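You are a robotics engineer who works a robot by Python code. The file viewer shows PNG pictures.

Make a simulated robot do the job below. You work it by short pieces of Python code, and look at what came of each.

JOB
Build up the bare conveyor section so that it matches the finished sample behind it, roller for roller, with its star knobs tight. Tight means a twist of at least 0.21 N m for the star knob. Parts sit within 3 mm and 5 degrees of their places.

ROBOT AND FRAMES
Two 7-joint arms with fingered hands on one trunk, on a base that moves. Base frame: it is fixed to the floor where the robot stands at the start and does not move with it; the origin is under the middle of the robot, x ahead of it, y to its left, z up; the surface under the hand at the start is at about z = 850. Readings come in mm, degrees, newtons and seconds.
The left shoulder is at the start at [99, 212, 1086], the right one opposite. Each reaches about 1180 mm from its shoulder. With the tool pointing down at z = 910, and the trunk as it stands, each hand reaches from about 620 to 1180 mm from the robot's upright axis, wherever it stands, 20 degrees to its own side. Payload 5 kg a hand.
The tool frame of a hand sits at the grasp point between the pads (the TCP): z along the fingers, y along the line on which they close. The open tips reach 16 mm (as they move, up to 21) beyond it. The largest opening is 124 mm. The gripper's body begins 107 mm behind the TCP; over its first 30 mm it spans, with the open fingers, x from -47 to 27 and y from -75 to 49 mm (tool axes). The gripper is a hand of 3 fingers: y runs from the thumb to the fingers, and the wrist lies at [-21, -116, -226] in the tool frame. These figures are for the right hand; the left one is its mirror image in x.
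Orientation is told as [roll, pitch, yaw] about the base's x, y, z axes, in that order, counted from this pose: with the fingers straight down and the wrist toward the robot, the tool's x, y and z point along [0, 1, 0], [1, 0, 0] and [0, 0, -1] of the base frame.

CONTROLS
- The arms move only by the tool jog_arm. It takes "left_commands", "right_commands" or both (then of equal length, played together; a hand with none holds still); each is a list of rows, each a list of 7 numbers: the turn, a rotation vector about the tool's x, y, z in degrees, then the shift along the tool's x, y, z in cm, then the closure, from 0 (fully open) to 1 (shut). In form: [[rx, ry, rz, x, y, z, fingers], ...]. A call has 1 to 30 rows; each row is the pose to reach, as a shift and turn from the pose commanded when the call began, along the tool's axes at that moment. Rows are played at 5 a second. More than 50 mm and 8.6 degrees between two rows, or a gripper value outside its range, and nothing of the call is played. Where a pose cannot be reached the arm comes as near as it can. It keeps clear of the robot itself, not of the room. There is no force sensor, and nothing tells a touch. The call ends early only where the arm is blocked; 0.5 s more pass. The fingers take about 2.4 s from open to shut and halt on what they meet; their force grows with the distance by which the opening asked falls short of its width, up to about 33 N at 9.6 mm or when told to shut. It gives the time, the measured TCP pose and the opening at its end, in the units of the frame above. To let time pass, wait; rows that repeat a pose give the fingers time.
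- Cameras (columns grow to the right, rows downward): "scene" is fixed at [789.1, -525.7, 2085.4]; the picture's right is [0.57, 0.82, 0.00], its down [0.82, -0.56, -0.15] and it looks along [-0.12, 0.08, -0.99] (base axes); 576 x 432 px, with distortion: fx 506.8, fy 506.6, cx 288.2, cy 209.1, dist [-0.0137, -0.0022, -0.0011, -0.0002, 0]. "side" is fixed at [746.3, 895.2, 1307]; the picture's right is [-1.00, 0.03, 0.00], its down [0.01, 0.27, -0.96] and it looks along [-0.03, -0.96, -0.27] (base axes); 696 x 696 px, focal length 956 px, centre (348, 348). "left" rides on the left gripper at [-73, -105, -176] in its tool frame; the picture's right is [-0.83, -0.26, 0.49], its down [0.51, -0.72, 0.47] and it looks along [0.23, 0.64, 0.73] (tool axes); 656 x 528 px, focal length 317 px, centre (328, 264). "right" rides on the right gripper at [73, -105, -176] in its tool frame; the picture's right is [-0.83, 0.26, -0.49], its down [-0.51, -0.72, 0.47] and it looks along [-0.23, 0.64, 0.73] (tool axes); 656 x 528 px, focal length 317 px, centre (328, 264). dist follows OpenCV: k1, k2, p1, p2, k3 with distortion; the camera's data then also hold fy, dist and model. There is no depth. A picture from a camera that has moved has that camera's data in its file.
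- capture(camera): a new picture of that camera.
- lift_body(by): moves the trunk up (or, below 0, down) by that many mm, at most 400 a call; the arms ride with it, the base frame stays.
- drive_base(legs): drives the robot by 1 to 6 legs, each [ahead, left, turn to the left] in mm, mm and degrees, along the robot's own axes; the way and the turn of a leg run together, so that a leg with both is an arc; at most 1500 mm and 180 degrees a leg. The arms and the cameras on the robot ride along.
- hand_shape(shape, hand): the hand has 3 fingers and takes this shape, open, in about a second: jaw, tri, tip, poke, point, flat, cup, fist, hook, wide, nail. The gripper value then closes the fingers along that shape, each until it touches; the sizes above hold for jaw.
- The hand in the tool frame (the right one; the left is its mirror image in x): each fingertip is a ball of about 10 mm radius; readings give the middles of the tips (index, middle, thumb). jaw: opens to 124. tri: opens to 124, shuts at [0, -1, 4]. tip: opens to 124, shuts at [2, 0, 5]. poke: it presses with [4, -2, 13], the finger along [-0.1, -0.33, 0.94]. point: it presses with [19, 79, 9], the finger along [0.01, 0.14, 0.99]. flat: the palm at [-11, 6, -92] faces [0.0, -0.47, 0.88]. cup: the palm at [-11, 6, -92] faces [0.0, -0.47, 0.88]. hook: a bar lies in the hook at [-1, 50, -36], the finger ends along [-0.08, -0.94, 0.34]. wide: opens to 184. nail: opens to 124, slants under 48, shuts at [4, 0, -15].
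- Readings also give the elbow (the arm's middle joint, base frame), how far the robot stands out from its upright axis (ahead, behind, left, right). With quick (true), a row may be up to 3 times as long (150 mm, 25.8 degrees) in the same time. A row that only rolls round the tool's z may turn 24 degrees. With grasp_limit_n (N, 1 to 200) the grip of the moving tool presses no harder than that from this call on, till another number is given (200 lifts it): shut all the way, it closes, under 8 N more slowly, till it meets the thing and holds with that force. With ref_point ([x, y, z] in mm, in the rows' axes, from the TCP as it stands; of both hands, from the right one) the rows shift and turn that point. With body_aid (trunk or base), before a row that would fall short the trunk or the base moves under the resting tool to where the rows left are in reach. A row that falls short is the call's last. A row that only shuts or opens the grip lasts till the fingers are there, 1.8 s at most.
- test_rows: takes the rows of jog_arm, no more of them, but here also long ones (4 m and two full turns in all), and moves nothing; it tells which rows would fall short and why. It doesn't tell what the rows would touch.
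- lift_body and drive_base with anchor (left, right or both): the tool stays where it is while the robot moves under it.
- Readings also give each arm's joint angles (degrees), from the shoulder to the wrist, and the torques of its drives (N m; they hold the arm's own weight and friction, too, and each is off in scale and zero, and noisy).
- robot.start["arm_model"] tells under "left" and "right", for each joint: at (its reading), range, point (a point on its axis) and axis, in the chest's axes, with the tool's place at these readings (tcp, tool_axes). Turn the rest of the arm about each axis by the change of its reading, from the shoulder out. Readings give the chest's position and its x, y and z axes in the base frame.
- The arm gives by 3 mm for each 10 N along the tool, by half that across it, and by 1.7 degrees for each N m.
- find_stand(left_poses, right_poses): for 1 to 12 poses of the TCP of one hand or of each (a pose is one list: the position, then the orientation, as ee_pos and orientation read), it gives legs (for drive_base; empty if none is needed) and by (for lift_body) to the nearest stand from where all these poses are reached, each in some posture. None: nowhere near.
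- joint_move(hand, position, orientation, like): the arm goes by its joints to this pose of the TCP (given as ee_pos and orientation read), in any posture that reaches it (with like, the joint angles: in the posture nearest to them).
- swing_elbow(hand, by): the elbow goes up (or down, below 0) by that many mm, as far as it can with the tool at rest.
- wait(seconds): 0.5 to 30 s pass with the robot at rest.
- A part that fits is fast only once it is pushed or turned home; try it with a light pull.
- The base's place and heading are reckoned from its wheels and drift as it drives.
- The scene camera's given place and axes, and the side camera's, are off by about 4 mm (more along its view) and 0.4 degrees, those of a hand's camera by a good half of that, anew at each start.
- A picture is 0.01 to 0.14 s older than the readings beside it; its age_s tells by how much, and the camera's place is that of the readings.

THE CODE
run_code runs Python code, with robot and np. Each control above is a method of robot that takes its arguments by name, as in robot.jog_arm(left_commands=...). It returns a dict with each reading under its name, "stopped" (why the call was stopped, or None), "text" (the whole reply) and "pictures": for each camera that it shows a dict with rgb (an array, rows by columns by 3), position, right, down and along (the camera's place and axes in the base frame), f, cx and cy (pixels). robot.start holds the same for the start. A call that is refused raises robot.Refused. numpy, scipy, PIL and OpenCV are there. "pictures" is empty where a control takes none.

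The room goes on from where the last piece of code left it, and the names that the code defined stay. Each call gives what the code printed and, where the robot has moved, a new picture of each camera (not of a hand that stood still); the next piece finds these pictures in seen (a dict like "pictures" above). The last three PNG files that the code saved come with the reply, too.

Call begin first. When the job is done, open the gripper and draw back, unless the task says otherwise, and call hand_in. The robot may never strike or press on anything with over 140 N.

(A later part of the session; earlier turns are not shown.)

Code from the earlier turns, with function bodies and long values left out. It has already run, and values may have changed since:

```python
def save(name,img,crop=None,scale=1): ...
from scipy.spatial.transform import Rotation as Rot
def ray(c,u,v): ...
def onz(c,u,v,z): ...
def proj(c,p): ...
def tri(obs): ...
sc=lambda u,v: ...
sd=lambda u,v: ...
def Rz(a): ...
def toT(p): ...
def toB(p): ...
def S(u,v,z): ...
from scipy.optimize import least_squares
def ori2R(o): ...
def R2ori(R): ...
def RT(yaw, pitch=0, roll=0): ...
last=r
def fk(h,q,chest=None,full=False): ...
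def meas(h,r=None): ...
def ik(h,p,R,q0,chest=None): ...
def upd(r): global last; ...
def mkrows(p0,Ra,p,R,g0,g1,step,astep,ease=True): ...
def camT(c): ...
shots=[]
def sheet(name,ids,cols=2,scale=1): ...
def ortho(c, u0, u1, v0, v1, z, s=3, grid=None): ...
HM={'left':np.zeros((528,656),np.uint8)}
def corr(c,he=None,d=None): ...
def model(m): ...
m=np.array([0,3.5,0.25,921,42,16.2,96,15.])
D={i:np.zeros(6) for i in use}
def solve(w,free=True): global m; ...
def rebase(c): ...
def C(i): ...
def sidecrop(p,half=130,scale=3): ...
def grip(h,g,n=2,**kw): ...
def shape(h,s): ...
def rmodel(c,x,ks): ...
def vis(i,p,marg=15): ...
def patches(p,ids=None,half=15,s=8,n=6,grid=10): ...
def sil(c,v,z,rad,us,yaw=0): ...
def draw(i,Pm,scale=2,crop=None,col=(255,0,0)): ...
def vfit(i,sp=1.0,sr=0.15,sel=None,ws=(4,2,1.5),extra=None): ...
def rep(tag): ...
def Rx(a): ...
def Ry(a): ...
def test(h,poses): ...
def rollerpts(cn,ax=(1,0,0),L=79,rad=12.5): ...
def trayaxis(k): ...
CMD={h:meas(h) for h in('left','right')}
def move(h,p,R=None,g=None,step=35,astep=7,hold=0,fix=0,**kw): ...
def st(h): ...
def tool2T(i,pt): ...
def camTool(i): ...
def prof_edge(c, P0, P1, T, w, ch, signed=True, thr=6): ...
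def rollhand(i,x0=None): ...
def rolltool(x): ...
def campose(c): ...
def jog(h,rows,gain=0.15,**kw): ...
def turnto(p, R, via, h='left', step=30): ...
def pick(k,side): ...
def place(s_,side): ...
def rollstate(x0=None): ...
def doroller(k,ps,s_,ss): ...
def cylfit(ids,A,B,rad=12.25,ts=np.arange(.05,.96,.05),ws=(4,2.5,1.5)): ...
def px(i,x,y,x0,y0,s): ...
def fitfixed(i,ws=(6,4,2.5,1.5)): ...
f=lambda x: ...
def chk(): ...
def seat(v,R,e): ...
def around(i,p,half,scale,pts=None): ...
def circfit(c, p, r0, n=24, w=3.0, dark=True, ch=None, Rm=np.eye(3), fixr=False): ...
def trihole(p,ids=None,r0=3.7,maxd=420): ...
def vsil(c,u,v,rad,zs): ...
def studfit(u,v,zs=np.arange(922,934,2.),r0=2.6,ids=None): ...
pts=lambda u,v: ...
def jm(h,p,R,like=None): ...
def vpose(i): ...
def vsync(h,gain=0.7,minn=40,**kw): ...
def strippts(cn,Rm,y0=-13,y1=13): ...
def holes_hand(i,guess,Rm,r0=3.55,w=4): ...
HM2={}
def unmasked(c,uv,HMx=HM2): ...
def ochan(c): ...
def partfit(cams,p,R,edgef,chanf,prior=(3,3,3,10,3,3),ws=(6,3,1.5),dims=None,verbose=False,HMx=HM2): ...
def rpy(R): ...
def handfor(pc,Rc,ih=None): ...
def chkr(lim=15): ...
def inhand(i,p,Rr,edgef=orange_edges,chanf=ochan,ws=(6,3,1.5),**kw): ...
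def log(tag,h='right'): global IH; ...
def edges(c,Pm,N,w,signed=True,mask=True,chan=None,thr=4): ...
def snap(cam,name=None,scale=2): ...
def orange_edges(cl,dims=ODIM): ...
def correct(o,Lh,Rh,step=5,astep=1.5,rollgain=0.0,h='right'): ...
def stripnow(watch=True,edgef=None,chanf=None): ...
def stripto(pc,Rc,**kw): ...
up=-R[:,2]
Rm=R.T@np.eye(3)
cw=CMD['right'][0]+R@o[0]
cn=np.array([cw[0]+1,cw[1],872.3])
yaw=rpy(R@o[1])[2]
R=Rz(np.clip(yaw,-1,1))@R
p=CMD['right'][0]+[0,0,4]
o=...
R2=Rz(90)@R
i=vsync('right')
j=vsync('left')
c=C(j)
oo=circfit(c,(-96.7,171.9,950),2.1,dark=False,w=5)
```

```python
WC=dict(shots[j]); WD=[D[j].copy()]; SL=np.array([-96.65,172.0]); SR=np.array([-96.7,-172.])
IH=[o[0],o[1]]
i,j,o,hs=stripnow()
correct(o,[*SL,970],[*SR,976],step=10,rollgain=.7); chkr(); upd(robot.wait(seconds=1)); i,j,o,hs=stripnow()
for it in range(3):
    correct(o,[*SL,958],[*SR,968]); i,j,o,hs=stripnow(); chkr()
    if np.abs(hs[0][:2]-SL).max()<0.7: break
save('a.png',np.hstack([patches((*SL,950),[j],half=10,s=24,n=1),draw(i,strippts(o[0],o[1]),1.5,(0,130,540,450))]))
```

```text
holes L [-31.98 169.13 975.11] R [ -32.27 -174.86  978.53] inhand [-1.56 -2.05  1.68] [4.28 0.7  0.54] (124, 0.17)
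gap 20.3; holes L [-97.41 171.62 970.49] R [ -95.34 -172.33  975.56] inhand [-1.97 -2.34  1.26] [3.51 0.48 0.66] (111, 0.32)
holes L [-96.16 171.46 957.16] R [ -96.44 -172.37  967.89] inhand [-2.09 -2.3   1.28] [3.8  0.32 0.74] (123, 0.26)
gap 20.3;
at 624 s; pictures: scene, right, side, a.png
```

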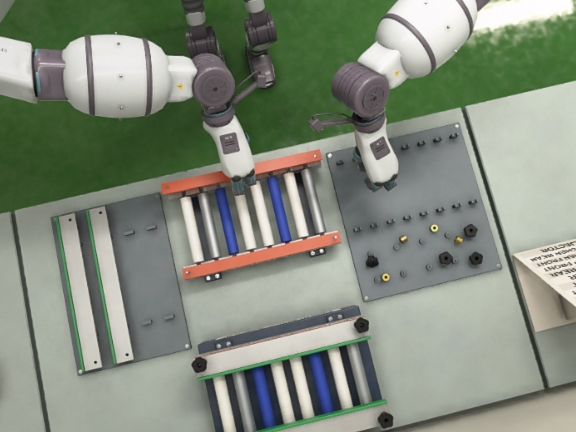

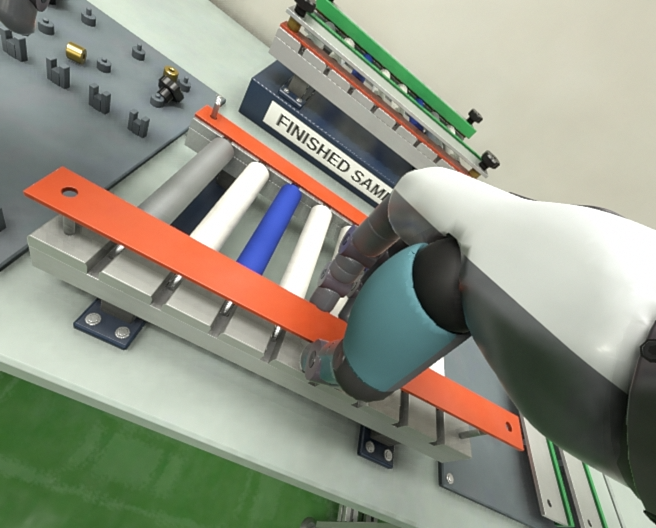

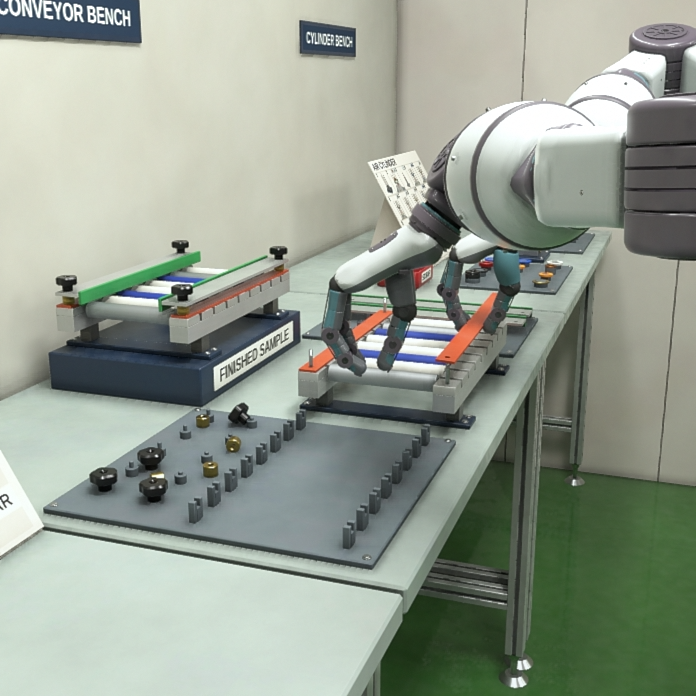

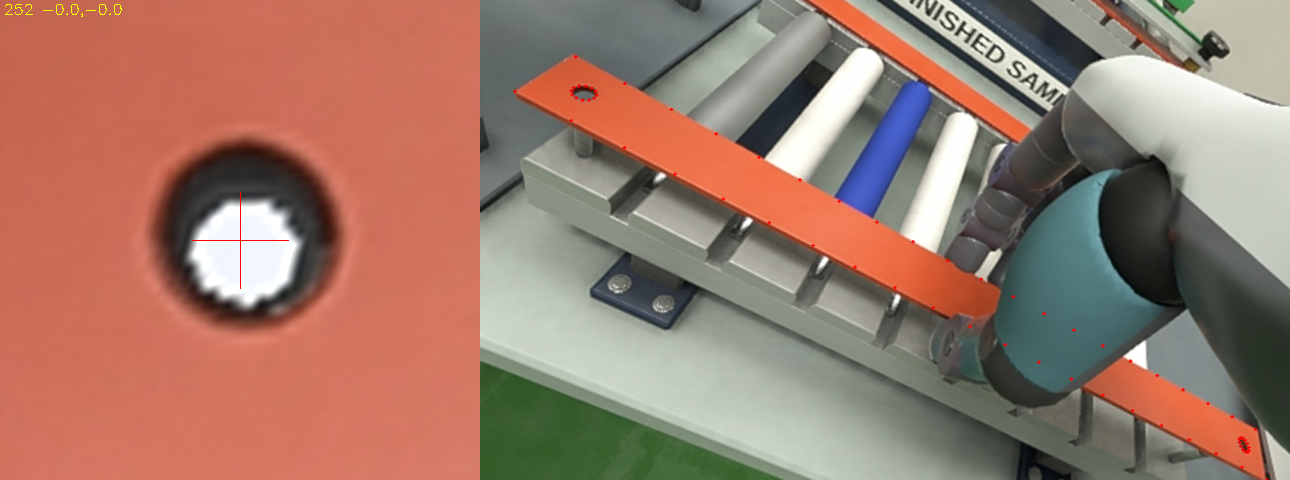

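```python
SL=np.array([-97.0,171.9])
def engage(SL,SR,th=3,zl=942):
    global i,j,o,hs
    correct(o,[*SL,949+th],[*SR,964+th],step=3); i,j,o,hs=stripnow()
    if np.linalg.norm(hs[0][:2]-SL)>1.3: correct(o,[*SL,949+th],[*SR,964+th],step=3); i,j,o,hs=stripnow()
    assert np.linalg.norm(hs[0][:2]-SL)<1.4
    correct(o,[*SL,zl+1],[*SR,958+th],step=3); i,j,o,hs=stripnow(); assert hs[0][2]<948
    for k in range(3):
        correct(o,[*SL,zl],[*SR,952.5+th],step=3,astep=.6); i,j,o,hs=stripnow()
        if abs(hs[1][0]-SR[0])<0.7: break
    correct(o,[*SL,zl],[*SR,zl+2],step=3,astep=.6); i,j,o,hs=stripnow()
engage(SL,SR); chkr()
save('a.png',np.hstack([around(i,(*SR,950),40,8),draw(i,strippts(o[0],o[1]),2,(0,130,540,450))]))
```

```text
holes L [-98.05 172.69 952.8 ] R [ -95.63 -171.06  965.74] inhand [-2.04 -2.28  1.34] [3.6  0.2  0.65] (118, 0.23)
holes L [-96.58 171.96 953.37] R [ -97.1  -171.78  966.84] inhand [-1.75 -2.32  1.31] [3.5  0.22 0.66] (116, 0.27)
holes L [-96.86 171.51 943.47] R [ -96.67 -172.05  960.92] inhand [-1.98 -2.4   1.25] [ 3.22 -0.13  0.77] (117, 0.2)
holes L [-96.97 172.63 942.23] R [ -97.07 -171.08  956.31] inhand [-1.77 -2.59  0.97] [ 3.26 -0.18  0.74] (111, 0.22)
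holes L [-96.67 171.47 941.1 ] R [ -96.6  -172.53  942.38] inhand [-1.71 -2.17  1.74] [ 2.81 -0.4   0.72] (118, 0.28)
gap 20.2;
at 628 s; pictures: scene, right, side, a.png
```

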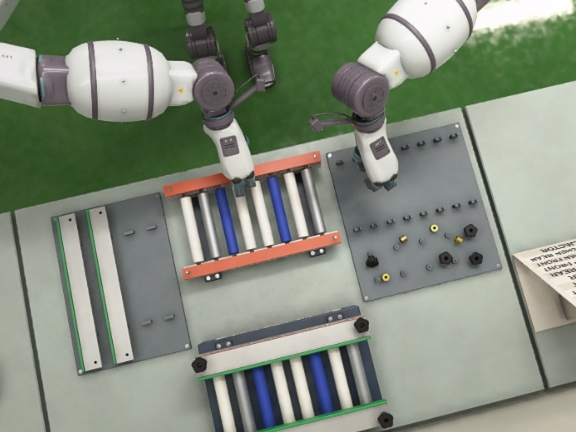

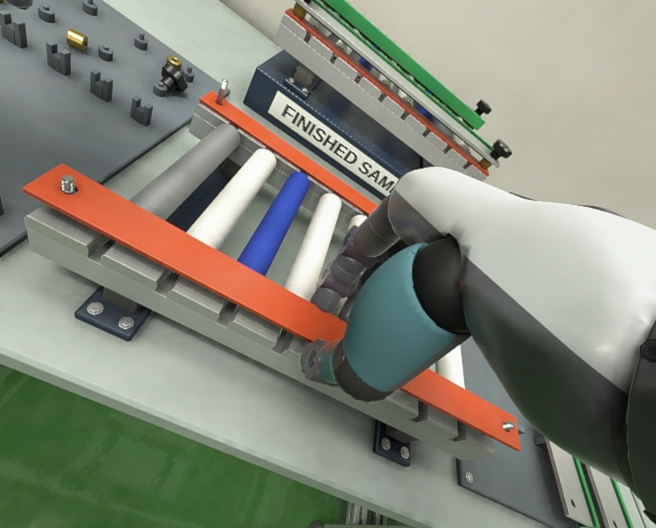

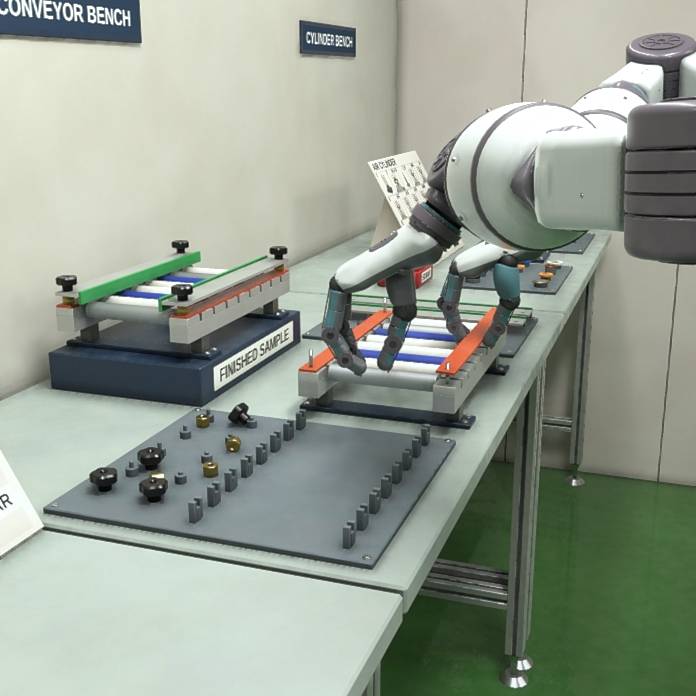

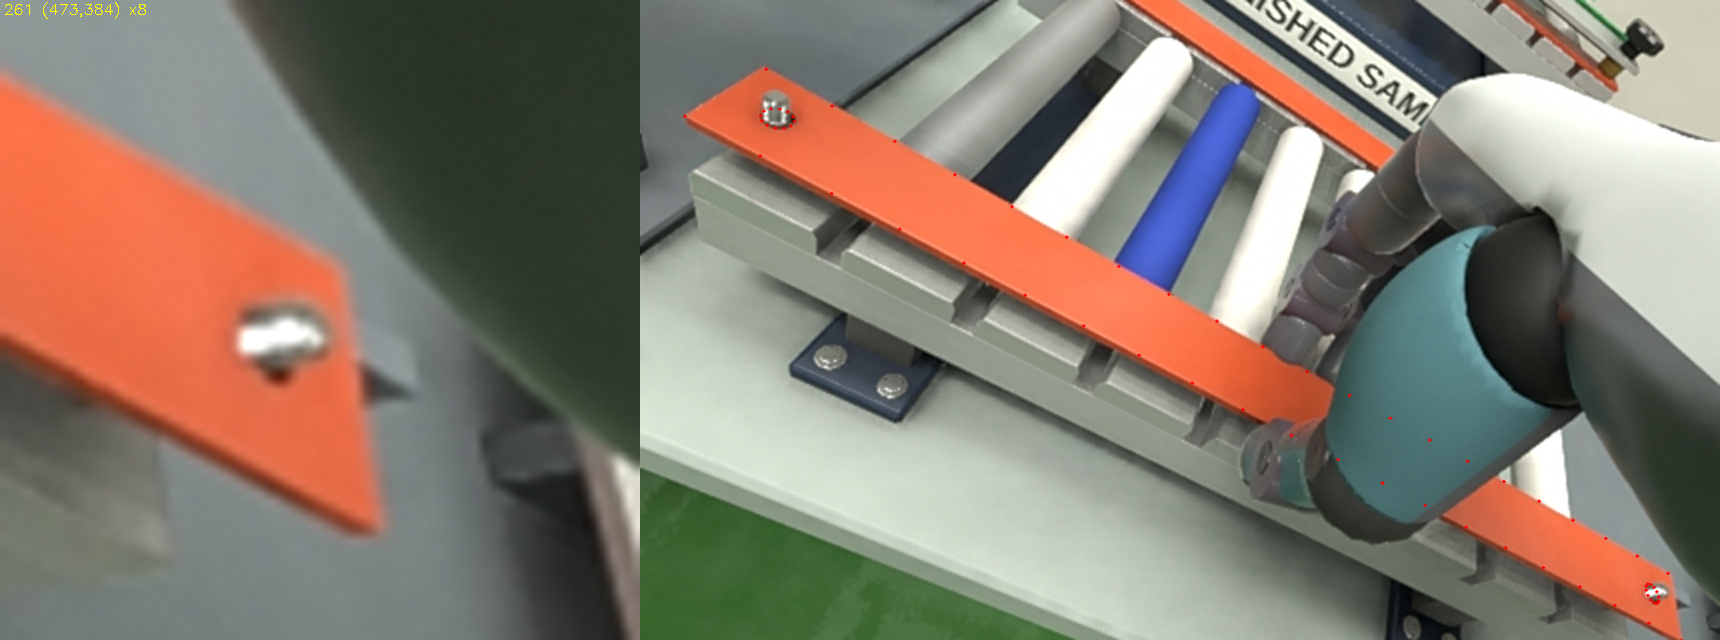

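```python
correct(o,[*SL,937.5],[*SR,937.5],step=3); st('right')
grip('right',0.72,3); move('right',CMD['right'][0]+[0,0,60],step=12)
move('right',(-40,-150,1040),RT(10)); i=snap('right'); vfit(i)
j=snap('side')
save('a.png',np.hstack([draw(i,np.vstack([strippts((s_*96.8,0,922.8),Rz(90)) for s_ in(1,-1)]),1.5),draw(j,np.zeros((0,3)),3.3,(285,250,525,490))]))
move('right',(-40,-400,1080),RT(10))
```

```text
right p [-95.6   2.9 940.6] err [0.  0.4 1.5] rpy [-0.  -5.6 -0.8] gap 20.2 q [ 132   37 -117  123   44  -71  101]
at 636 s; pictures: scene, right, side, a.png
```

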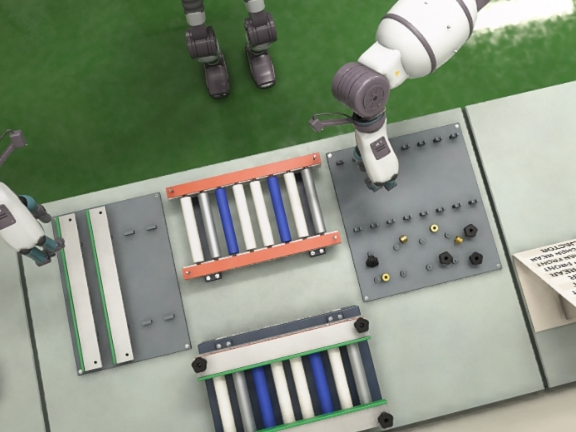

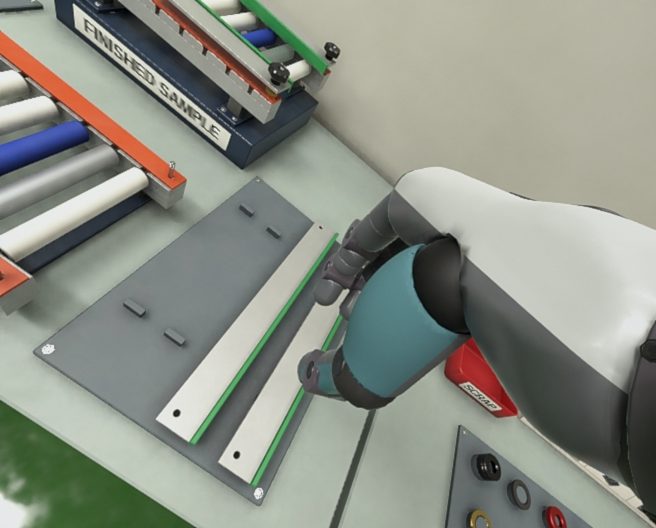

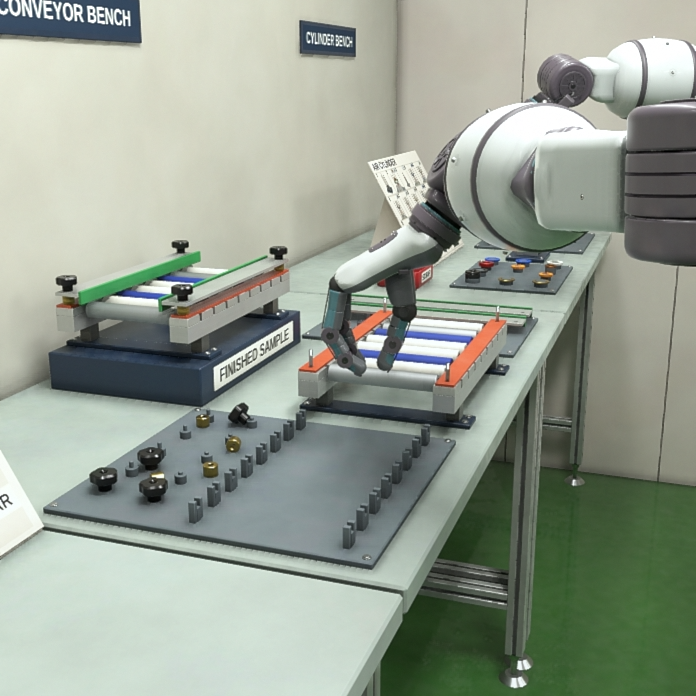

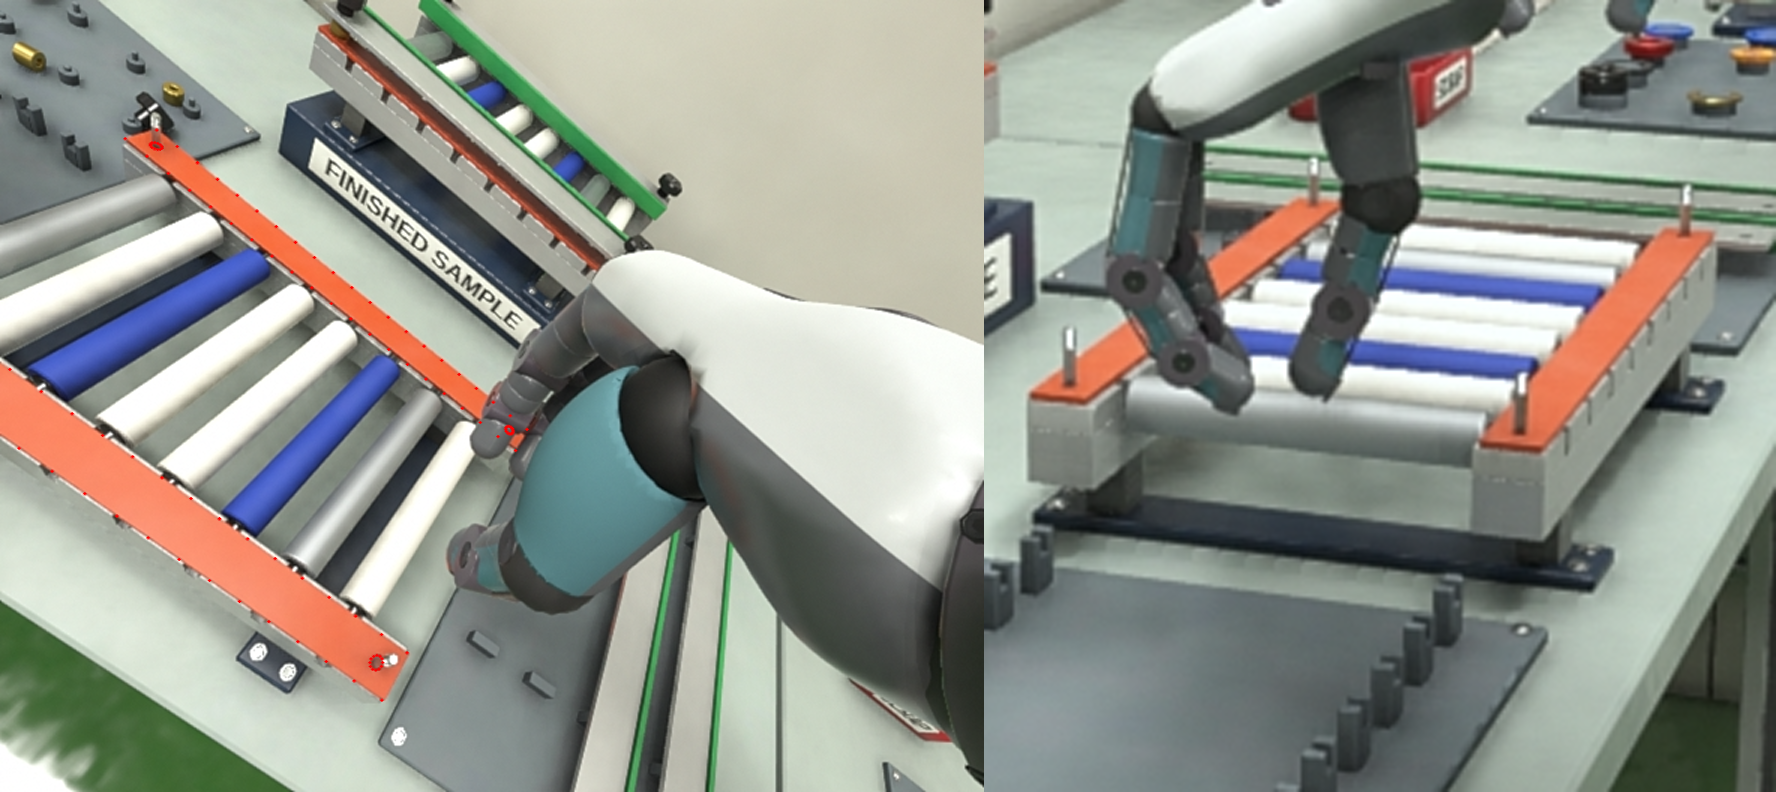

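```python
np.set_printoptions(precision=1)
def snapc(h):
    # picture whose pose is the blend of commanded pose and both readings
    i=snap(h); c=shots[i]; p,R=c['pose']; pc,Rc=c['cmd']; pr=c['read'][0]
    D[i]=np.r_[0.5*pc+0.25*pr+0.25*p-p,0.5*Rot.from_matrix(Rc@R.T).as_rotvec(degrees=True)]; return i
move('left',(40,330,990),RT(0),g=0.9); vsync('left')
sids=[]
for p,y in [((215,330,950),0),((215,440,950),0),((230,520,950),10),((130,400,940),10),((130,500,940),20),((150,340,950),70),((150,470,950),70),((200,330,960),-50),((170,420,960),-50)]:
    move('left',p,RT(y),step=25); sids.append(snapc('left')); st('left')
move('left',(60,400,1000),RT(0))
sheet('a.png',sids[:4]); sheet('b.png',sids[4:],cols=3)
```

```text
vis-cmd [-0.6 -0.4  0.6] [ 0.1  0.  -0.1] 6
left p [213.7 331.1 947.9] err [-1.1  1.  -1.8] rpy [-0.1 -0.1  0.1] gap 11.6 q [115  38 -94  66  70 -53  36]
left p [214.  439.9 949.4] err [-0.9 -0.1 -0.5] rpy [-0.1 -0.1  0.1] gap 11.6 q [114  43 -91  61  76 -51  23]
left p [230.4 519.6 949.1] err [ 0.3 -0.3 -0.8] rpy [-0.1  0.1  9.8] gap 11.6 q [114  42 -91  52  75 -51  25]
left p [129.2 400.  939.3] err [-0.7  0.  -0.6] rpy [ 0.1 -0.1 10. ] gap 11.6 q [116  51 -96  84  60 -58  54]
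left p [129.6 498.4 939.1] err [-0.3 -1.4 -0.8] rpy [-0.2  0.2 19.8] gap 11.6 q [116  55 -96  79  61 -58  55]
left p [150.3 340.8 950.3] err [0.2 0.7 0.3] rpy [-0.1 -0.1 70.2] gap 11.6 q [116  31 -95  69  56 -96 108]
left p [150.1 472.4 949.9] err [ 0.1  2.1 -0.1] rpy [-0.2  0.2 70. ] gap 11.6 q [116  40 -95  67  55 -90 100]
left p [199.4 330.1 959.3] err [-0.5  0.1 -0.6] rpy [  0.2   0.2 -49.9] gap 11.6 q [110  35 -80  49 105 -61 -42]
left p [169.7 420.3 959.7] err [-0.3  0.2 -0.3] rpy [  0.2   0.1 -49.9] gap 11.6 q [109  42 -79  52 108 -63 -47]
at 656 s; pictures: scene, left, side, a.png, b.png
```

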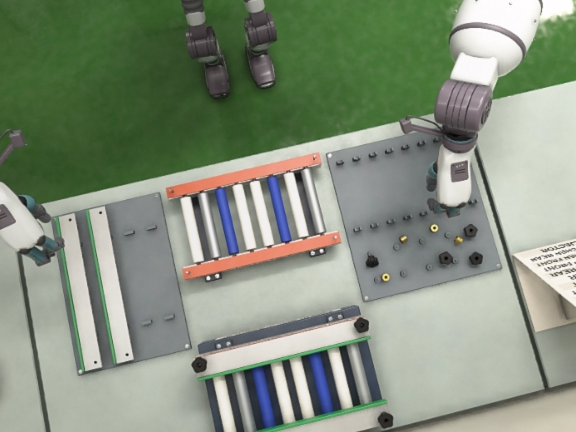

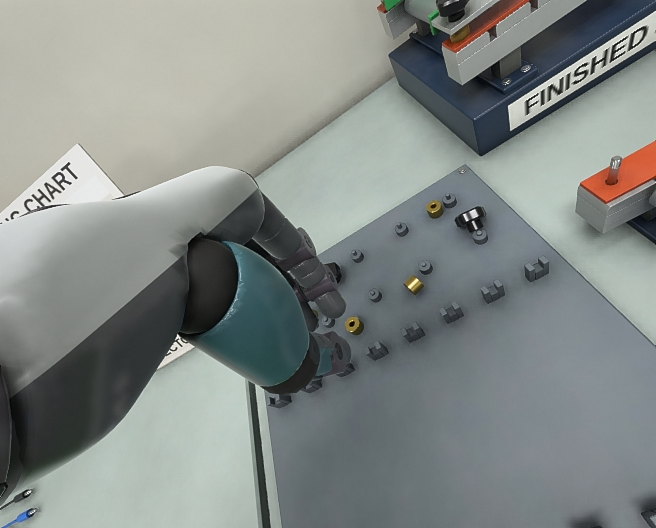

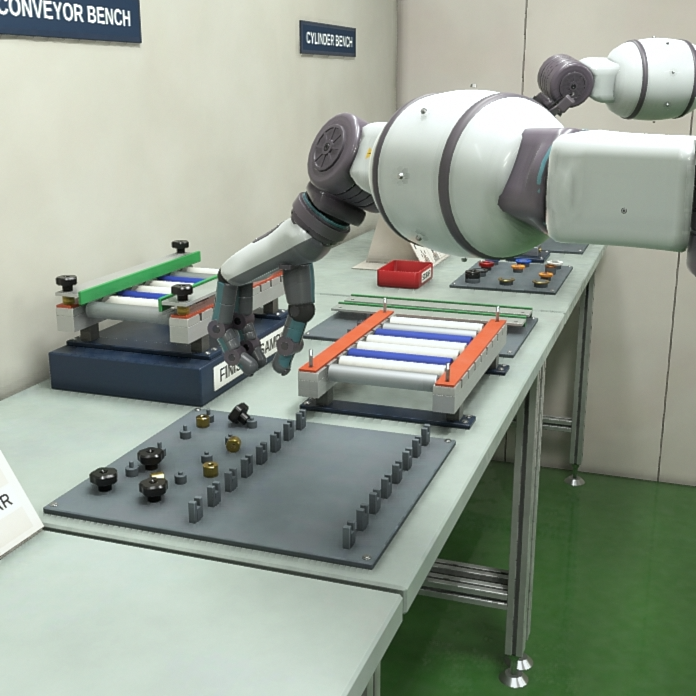

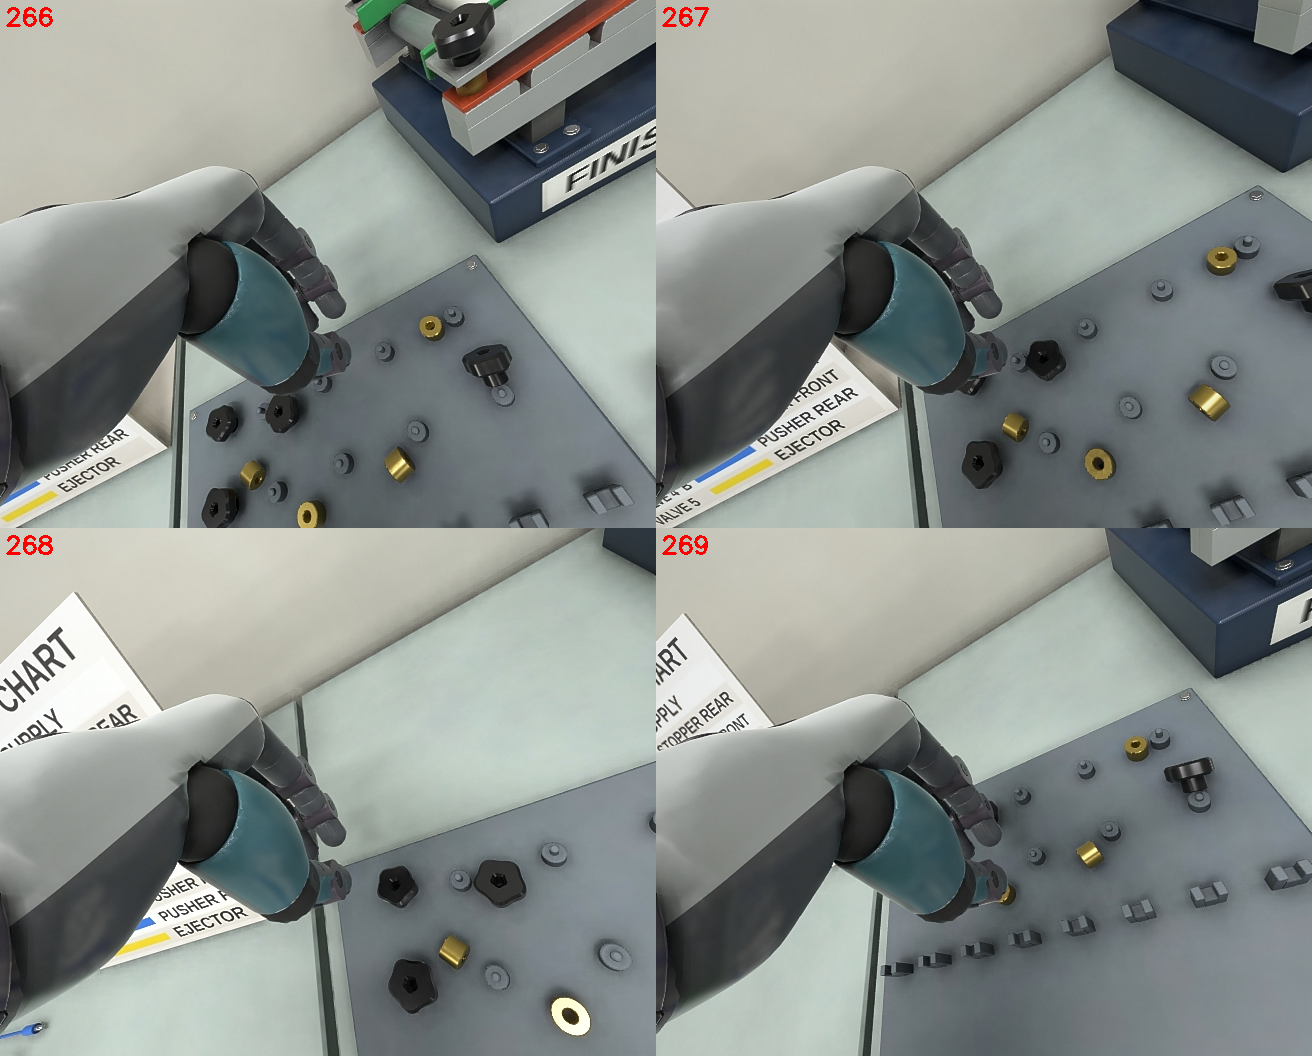

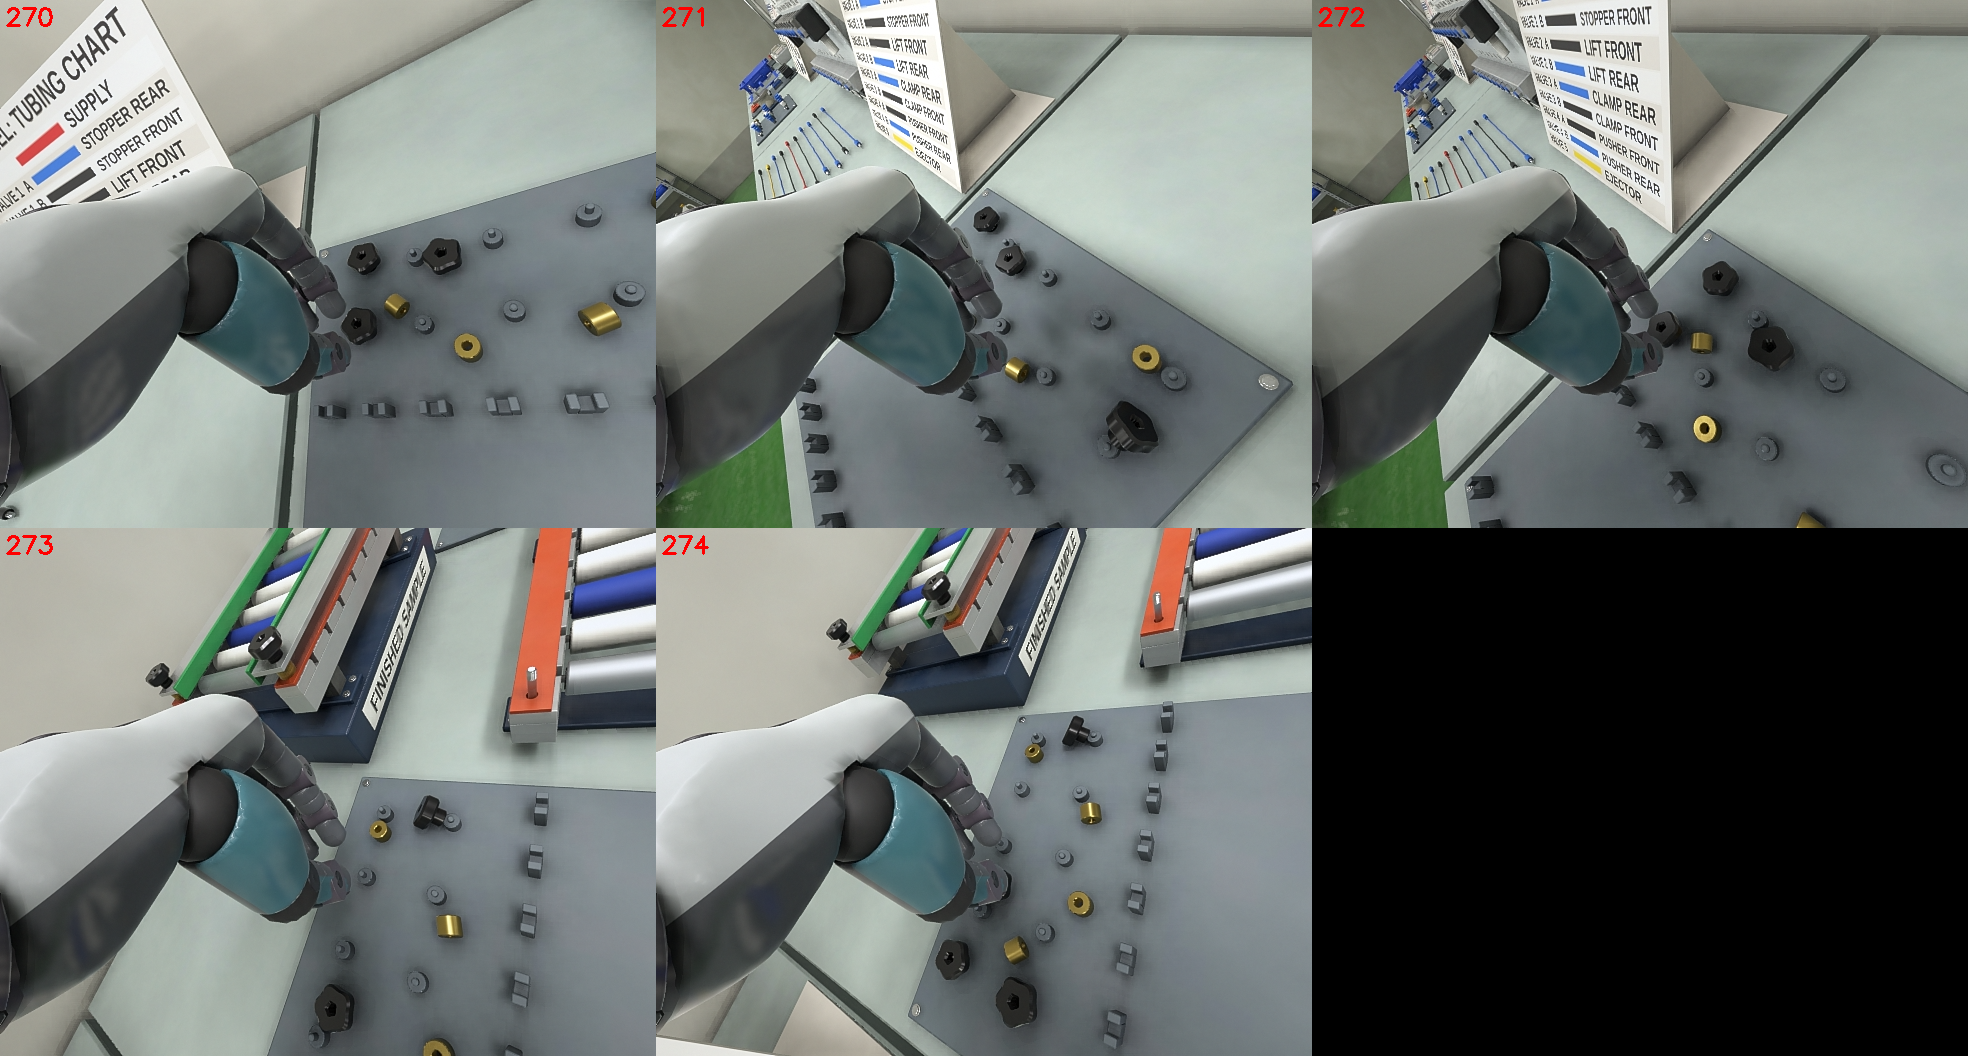

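```python
np.set_printoptions(precision=2)
def bchan(c):
    im=c['rgb'].astype(float); return ((im[...,0]+im[...,1])/2-im[...,2])/(im.sum(2)/3+20)*120
def cylsil(cam,cn,ax,r,h,n=28):
    ax=ax/np.linalg.norm(ax); d=cam-cn; a=d@ax; dp=d-a*ax; L=np.linalg.norm(dp); e1=dp/max(L,1e-6); e2=np.cross(ax,e1)
    P0=[];N=[];T=[]
    for s_ in(1,-1):
        capvis=s_*a>h/2
        for t in (np.arange(n)+.5)/n*2*np.pi:
            nn=np.cos(t)*e1+np.sin(t)*e2; sidevis=L*np.cos(t)>r
            w=1.0 if capvis!=sidevis else 0.
            P0.append(cn+s_*(h/2-.15)*ax+(r-.15)*nn); N.append((nn if capvis else s_*ax)*w); T.append(np.cross(ax,nn))
    cb=min(r/max(L,1e-6),1); sb=np.sqrt(1-cb*cb)
    for s_ in(1,-1):
        nn=cb*e1+s_*sb*e2
        for t in(-.3,-.1,.1,.3): P0.append(cn+t*h*ax+r*nn); N.append(nn*(L>r*3)); T.append(ax)
    return np.array(P0),np.array(N),np.array(T)
def cylfit2(cams,cn,ax,r=9.,h=12.,prior=(5,5,5,10,10,.02,.02),ws=(5,2.5,1.5),chanf=bchan,HMx=HM2):
    cn=np.array(cn,float); ax=np.array(ax,float); ax/=np.linalg.norm(ax)
    s1=np.cross(ax,[0,0,1.]) if abs(ax[2])<.9 else np.cross(ax,[0,1.,0]); s1/=np.linalg.norm(s1); s2=np.cross(ax,s1)
    un=lambda x:(cn+x[:3],ax+np.radians(x[3])*s1+np.radians(x[4])*s2,r+x[5],h+x[6])
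    x=np.zeros(7); chs=[chanf(c) for c in cams]
    for w in ws:
        obs=[]
        for c,ch in zip(cams,chs):
            P0,N,T=cylsil(c['position'],*un(x)); k=np.where(np.abs(N).sum(1)>0)[0]
            ok,q,n=prof_edge(c,P0[k],P0[k]+N[k]*.3,T[k],w,ch,True,thr=6)
            if HMx is not None: ok&=unmasked(c,q,HMx)
            obs.append((c,k[ok],q[ok],n[ok]))
        def f(x,raw=False):
            e=np.concatenate([((proj(c,cylsil(c['position'],*un(x))[0][k])-q)*n).sum(1) for c,k,q,n in obs])
            if raw: return e
            e=e/.4; return np.r_[np.sign(e)*np.sqrt(np.log1p(e*e))*.7,x/np.array(prior)]
        x=least_squares(f,x).x
    a=un(x); e=f(x,True); return a[0],a[1]/np.linalg.norm(a[1]),round(a[2],2),round(a[3],2),len(e),round(float(np.median(np.abs(e))),2)
def cylpts(cn,ax,r=9,h=12):
    a=np.cross(ax,[.3,.5,.8]); a/=np.linalg.norm(a); b=np.cross(ax,a); t=np.linspace(0,2*np.pi,16,endpoint=False)[:,None]
    return np.vstack([np.array(cn)+s_*h/2*np.array(ax)+r*(np.cos(t)*a+np.sin(t)*b) for s_ in(1,-1)])
ims=[ortho(C(i),95,265,210,540,868,4.2,20) for i in(267,274)]
save('a.png',np.vstack(ims))
SP=[]
for cn,ax in[((212,274,864),(0,0,1)),((124,419,864),(0,0,1)),((132,339,867),(.4,.9,0)),((166,468,867),(-.7,-.7,0))]:
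    cams=[C(i) for i in sids if vis(i,cn) and unmasked(C(i),proj(C(i),np.array([cn],float)))[0]]
    o=cylfit2(cams,cn,ax,prior=(5,5,5,30,3,1,2) if ax[2]==0 else (5,5,5,1,1,1,2),ws=(8,5,3,1.5,1.5)); SP.append(o); print(len(cams),o)
```

```text
6 (array([214.85, 274.77, 865.56]), array([0.01, 0.  , 1.  ]), np.float64(8.49), np.float64(13.6), 181, 0.43)
5 (array([127.44, 420.62, 869.08]), array([-0., -0.,  1.]), np.float64(9.09), np.float64(5.54), 144, 0.26)
6 (array([136.9 , 340.63, 865.19]), array([-0.27,  0.96, -0.02]), np.float64(8.49), np.float64(13.57), 182, 0.43)
4 (array([170.75, 471.79, 863.68]), array([-0.75, -0.66, -0.02]), np.float64(8.66), np.float64(13.25), 134, 0.28)
at 656 s; pictures: a.png
```

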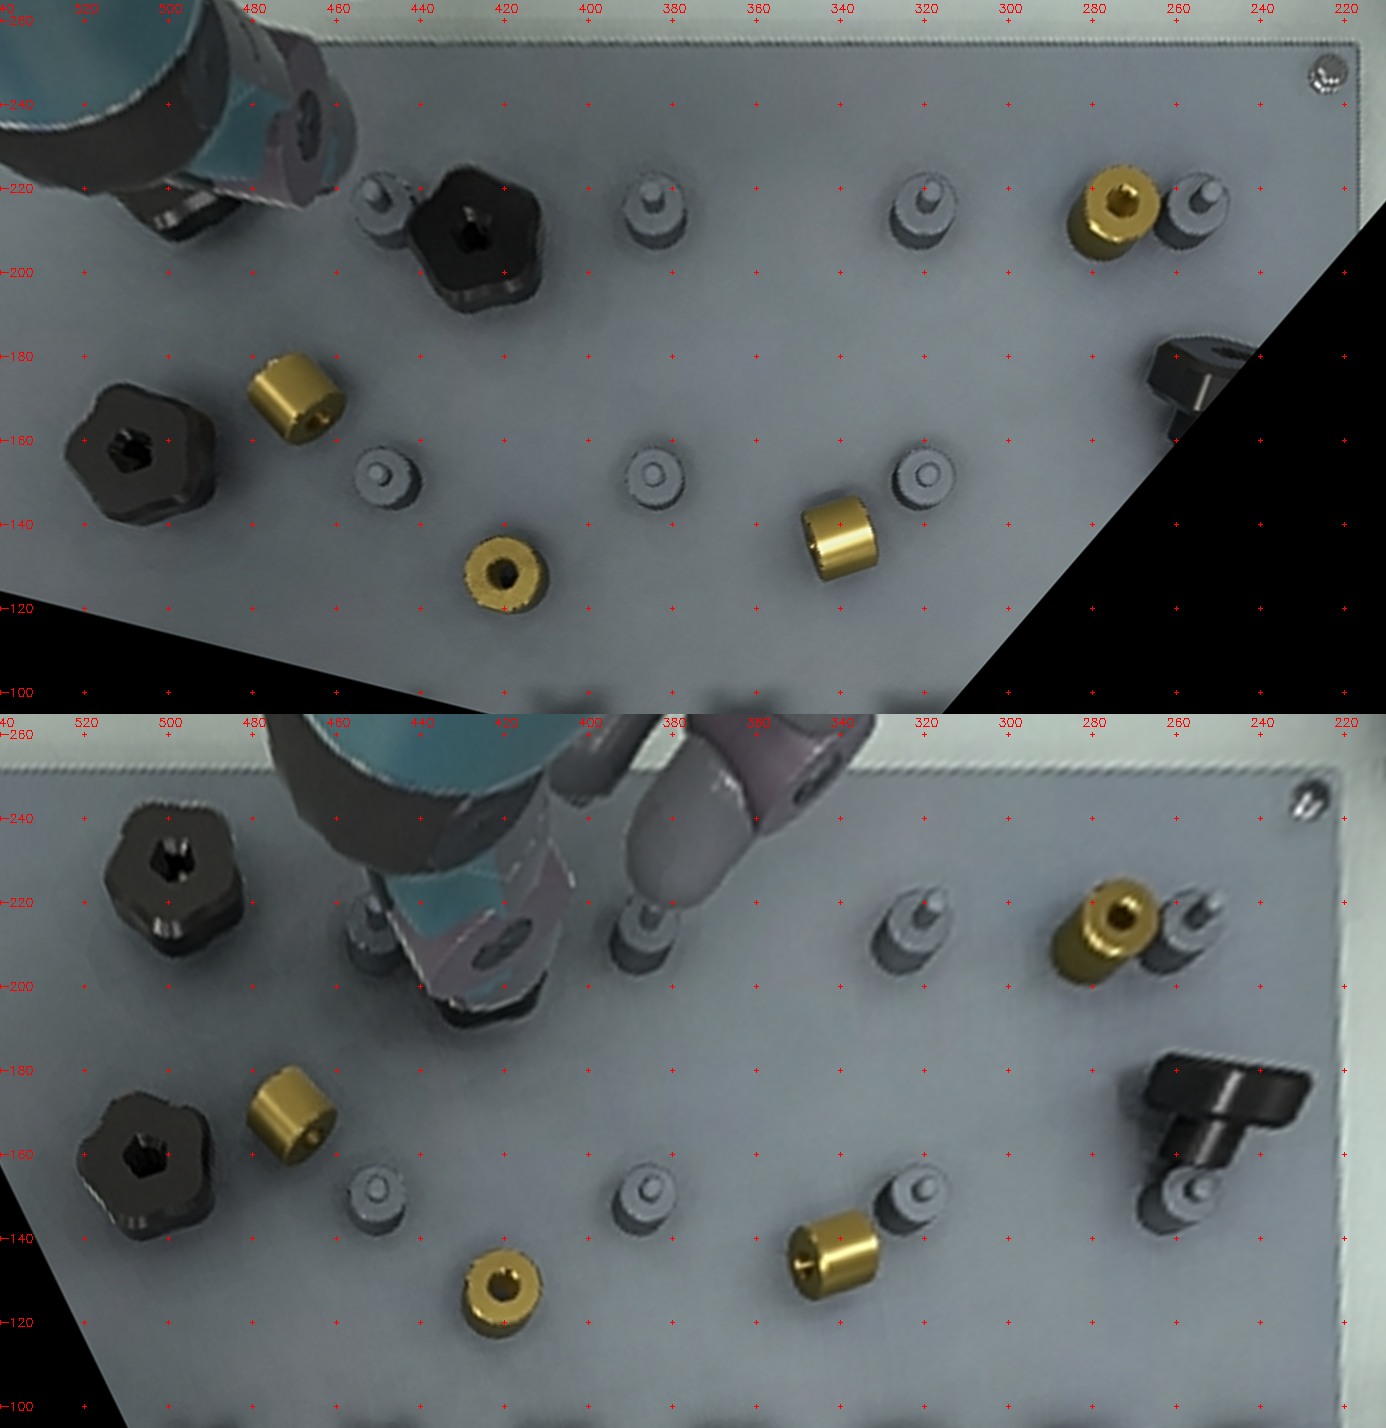

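```python
mids=[]
for p,y in [((0,290,1000),0),((150,270,1000),0),((60,180,1010),-70),((120,-40,1010),-30),((-10,-60,1010),0),((0,0,1020),-75)]:
    move('left',p,RT(y),step=30); mids.append(snapc('left'))
move('left',(40,380,1020),RT(0))
ST=[[np.array([s_*96.8,0,922.7]),Rz(90)] for s_ in(1,-1)]
def vfit2(i,sp=0.8,sr=0.12,ws=(4,2,1.5),d0=None,parts=None):
    d0=np.zeros(6) if d0 is None else d0; d=d0.copy(); ch=ochan(shots[i])[0]
    for w in ws:
        c=corr(shots[i],d=d); PP=[];Q=[];NN=[]
        for pp,Rr in ST:
            E=orange_edges(Rr.T@(c['position']-pp)); e=E[E[:,9]==0]; P0=pp+e[:,:3]@Rr.T; fr=(P0-c['position'])@c['along']>20; e=e[fr];P0=P0[fr]
            if not len(e): continue
            ok,q,n=prof_edge(c,P0,P0+e[:,3:6]@Rr.T*.3,e[:,6:9]@Rr.T,w,ch,True,thr=10); ok&=unmasked(c,q,HM2 if c.get('closed') else HM)
            PP.append(P0[ok]);Q.append(q[ok]);NN.append(n[ok])
        PP,Q,NN=map(np.vstack,(PP,Q,NN))
        def f(d):
            e=((proj(corr(shots[i],d=d),PP)-Q)*NN).sum(1)/0.35
            return np.r_[np.sign(e)*np.sqrt(np.log1p(e*e))*0.5,(d-d0)[:3]/sp,(d-d0)[3:]/sr]
        d=least_squares(f,d).x
    D[i]=d; return d,len(PP)
D0={i:D[i].copy() for i in mids}
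for it in range(3):
    for k in range(2):
        o=partfit([C(i) for i in mids],ST[k][0],ST[k][1],lambda cl:(lambda E:E[E[:,9]==0])(orange_edges(cl)),lambda c:ochan(c)[:1],prior=(1,1,.15,.05,.02,.3),ws=(3,1.5)); ST[k]=[o[0],o[1]]; print(o[0],rpy(o[1]),o[2:])
    for i in mids: vfit2(i,.4,.08,d0=D0[i])
print([np.round(D[i]-D0[i],1) for i in mids])
STUD={}
for nm,(u,v) in dict(NL=(-96.7,172),FL=(96.8,172),NR=(-96.7,-172),FR=(96.8,-172)).items():
    ids=[i for i in mids if vis(i,(u,v,923)) and vis(i,(u,v,950))]
    x=np.array([u,v,2.75]); zs=np.arange(926,939,2.)
    for w in(2,1.3,1):
        obs={i:prof_edge(C(i),*vsil(C(i),*x,zs),w,shots[i]['rgb'].astype(float),False) for i in ids}
        f=lambda x:np.concatenate([((proj(C(i),vsil(C(i),*x,zs)[0])-obs[i][1])*obs[i][2]).sum(1)[obs[i][0]] for i in ids])
        x=least_squares(f,x,loss='cauchy',f_scale=.5).x
    STUD[nm]=x[:2]; print(nm,x,ids)
save('a.png',np.vstack([patches((*STUD[nm],950),[i for i in mids if vis(i,(*STUD[nm],950))][:5],half=8,s=14,n=5) for nm in STUD]))
```

```text
[ 98.96  -0.04 922.57] [ 0.03  0.   90.07] (280, 0.34)
[-95.57   0.01 922.48] [-0.   -0.   90.09] (234, 0.39)
[ 99.01  -0.09 922.46] [ 0.06  0.   90.05] (282, 0.29)
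[-95.57   0.03 922.41] [-0.01  0.   90.1 ] (244, 0.3)
[ 99.06  -0.13 922.37] [ 0.09  0.   90.05] (282, 0.28)
[-95.58   0.05 922.35] [-0.01  0.   90.1 ] (242, 0.3)
[array([-0.1, -0.3,  0.1, -0. , -0. ,  0. ]), array([ 0.1, -0.1,  0.1, -0. , -0. ,  0. ]), array([-0.2, -0.1,  0.2, -0. ,  0. , -0.1]), array([ 0. ,  0.1,  0.1,  0. , -0. , -0. ]), array([-0.2,  0.2,  0.1,  0. ,  0. , -0. ]), array([ 0.2, -0.1,  0.1, -0. , -0. ,  0.1])]
NL [-96.09 172.26   2.83] [275, 277]
FL [ 94.81 173.14   2.78] [275, 276]
NR [ -95.91 -173.06    2.42] [277, 279, 280]
FR [  98.79 -171.95    2.63] [277, 278, 279]
at 673 s; pictures: scene, left, side, a.png
```

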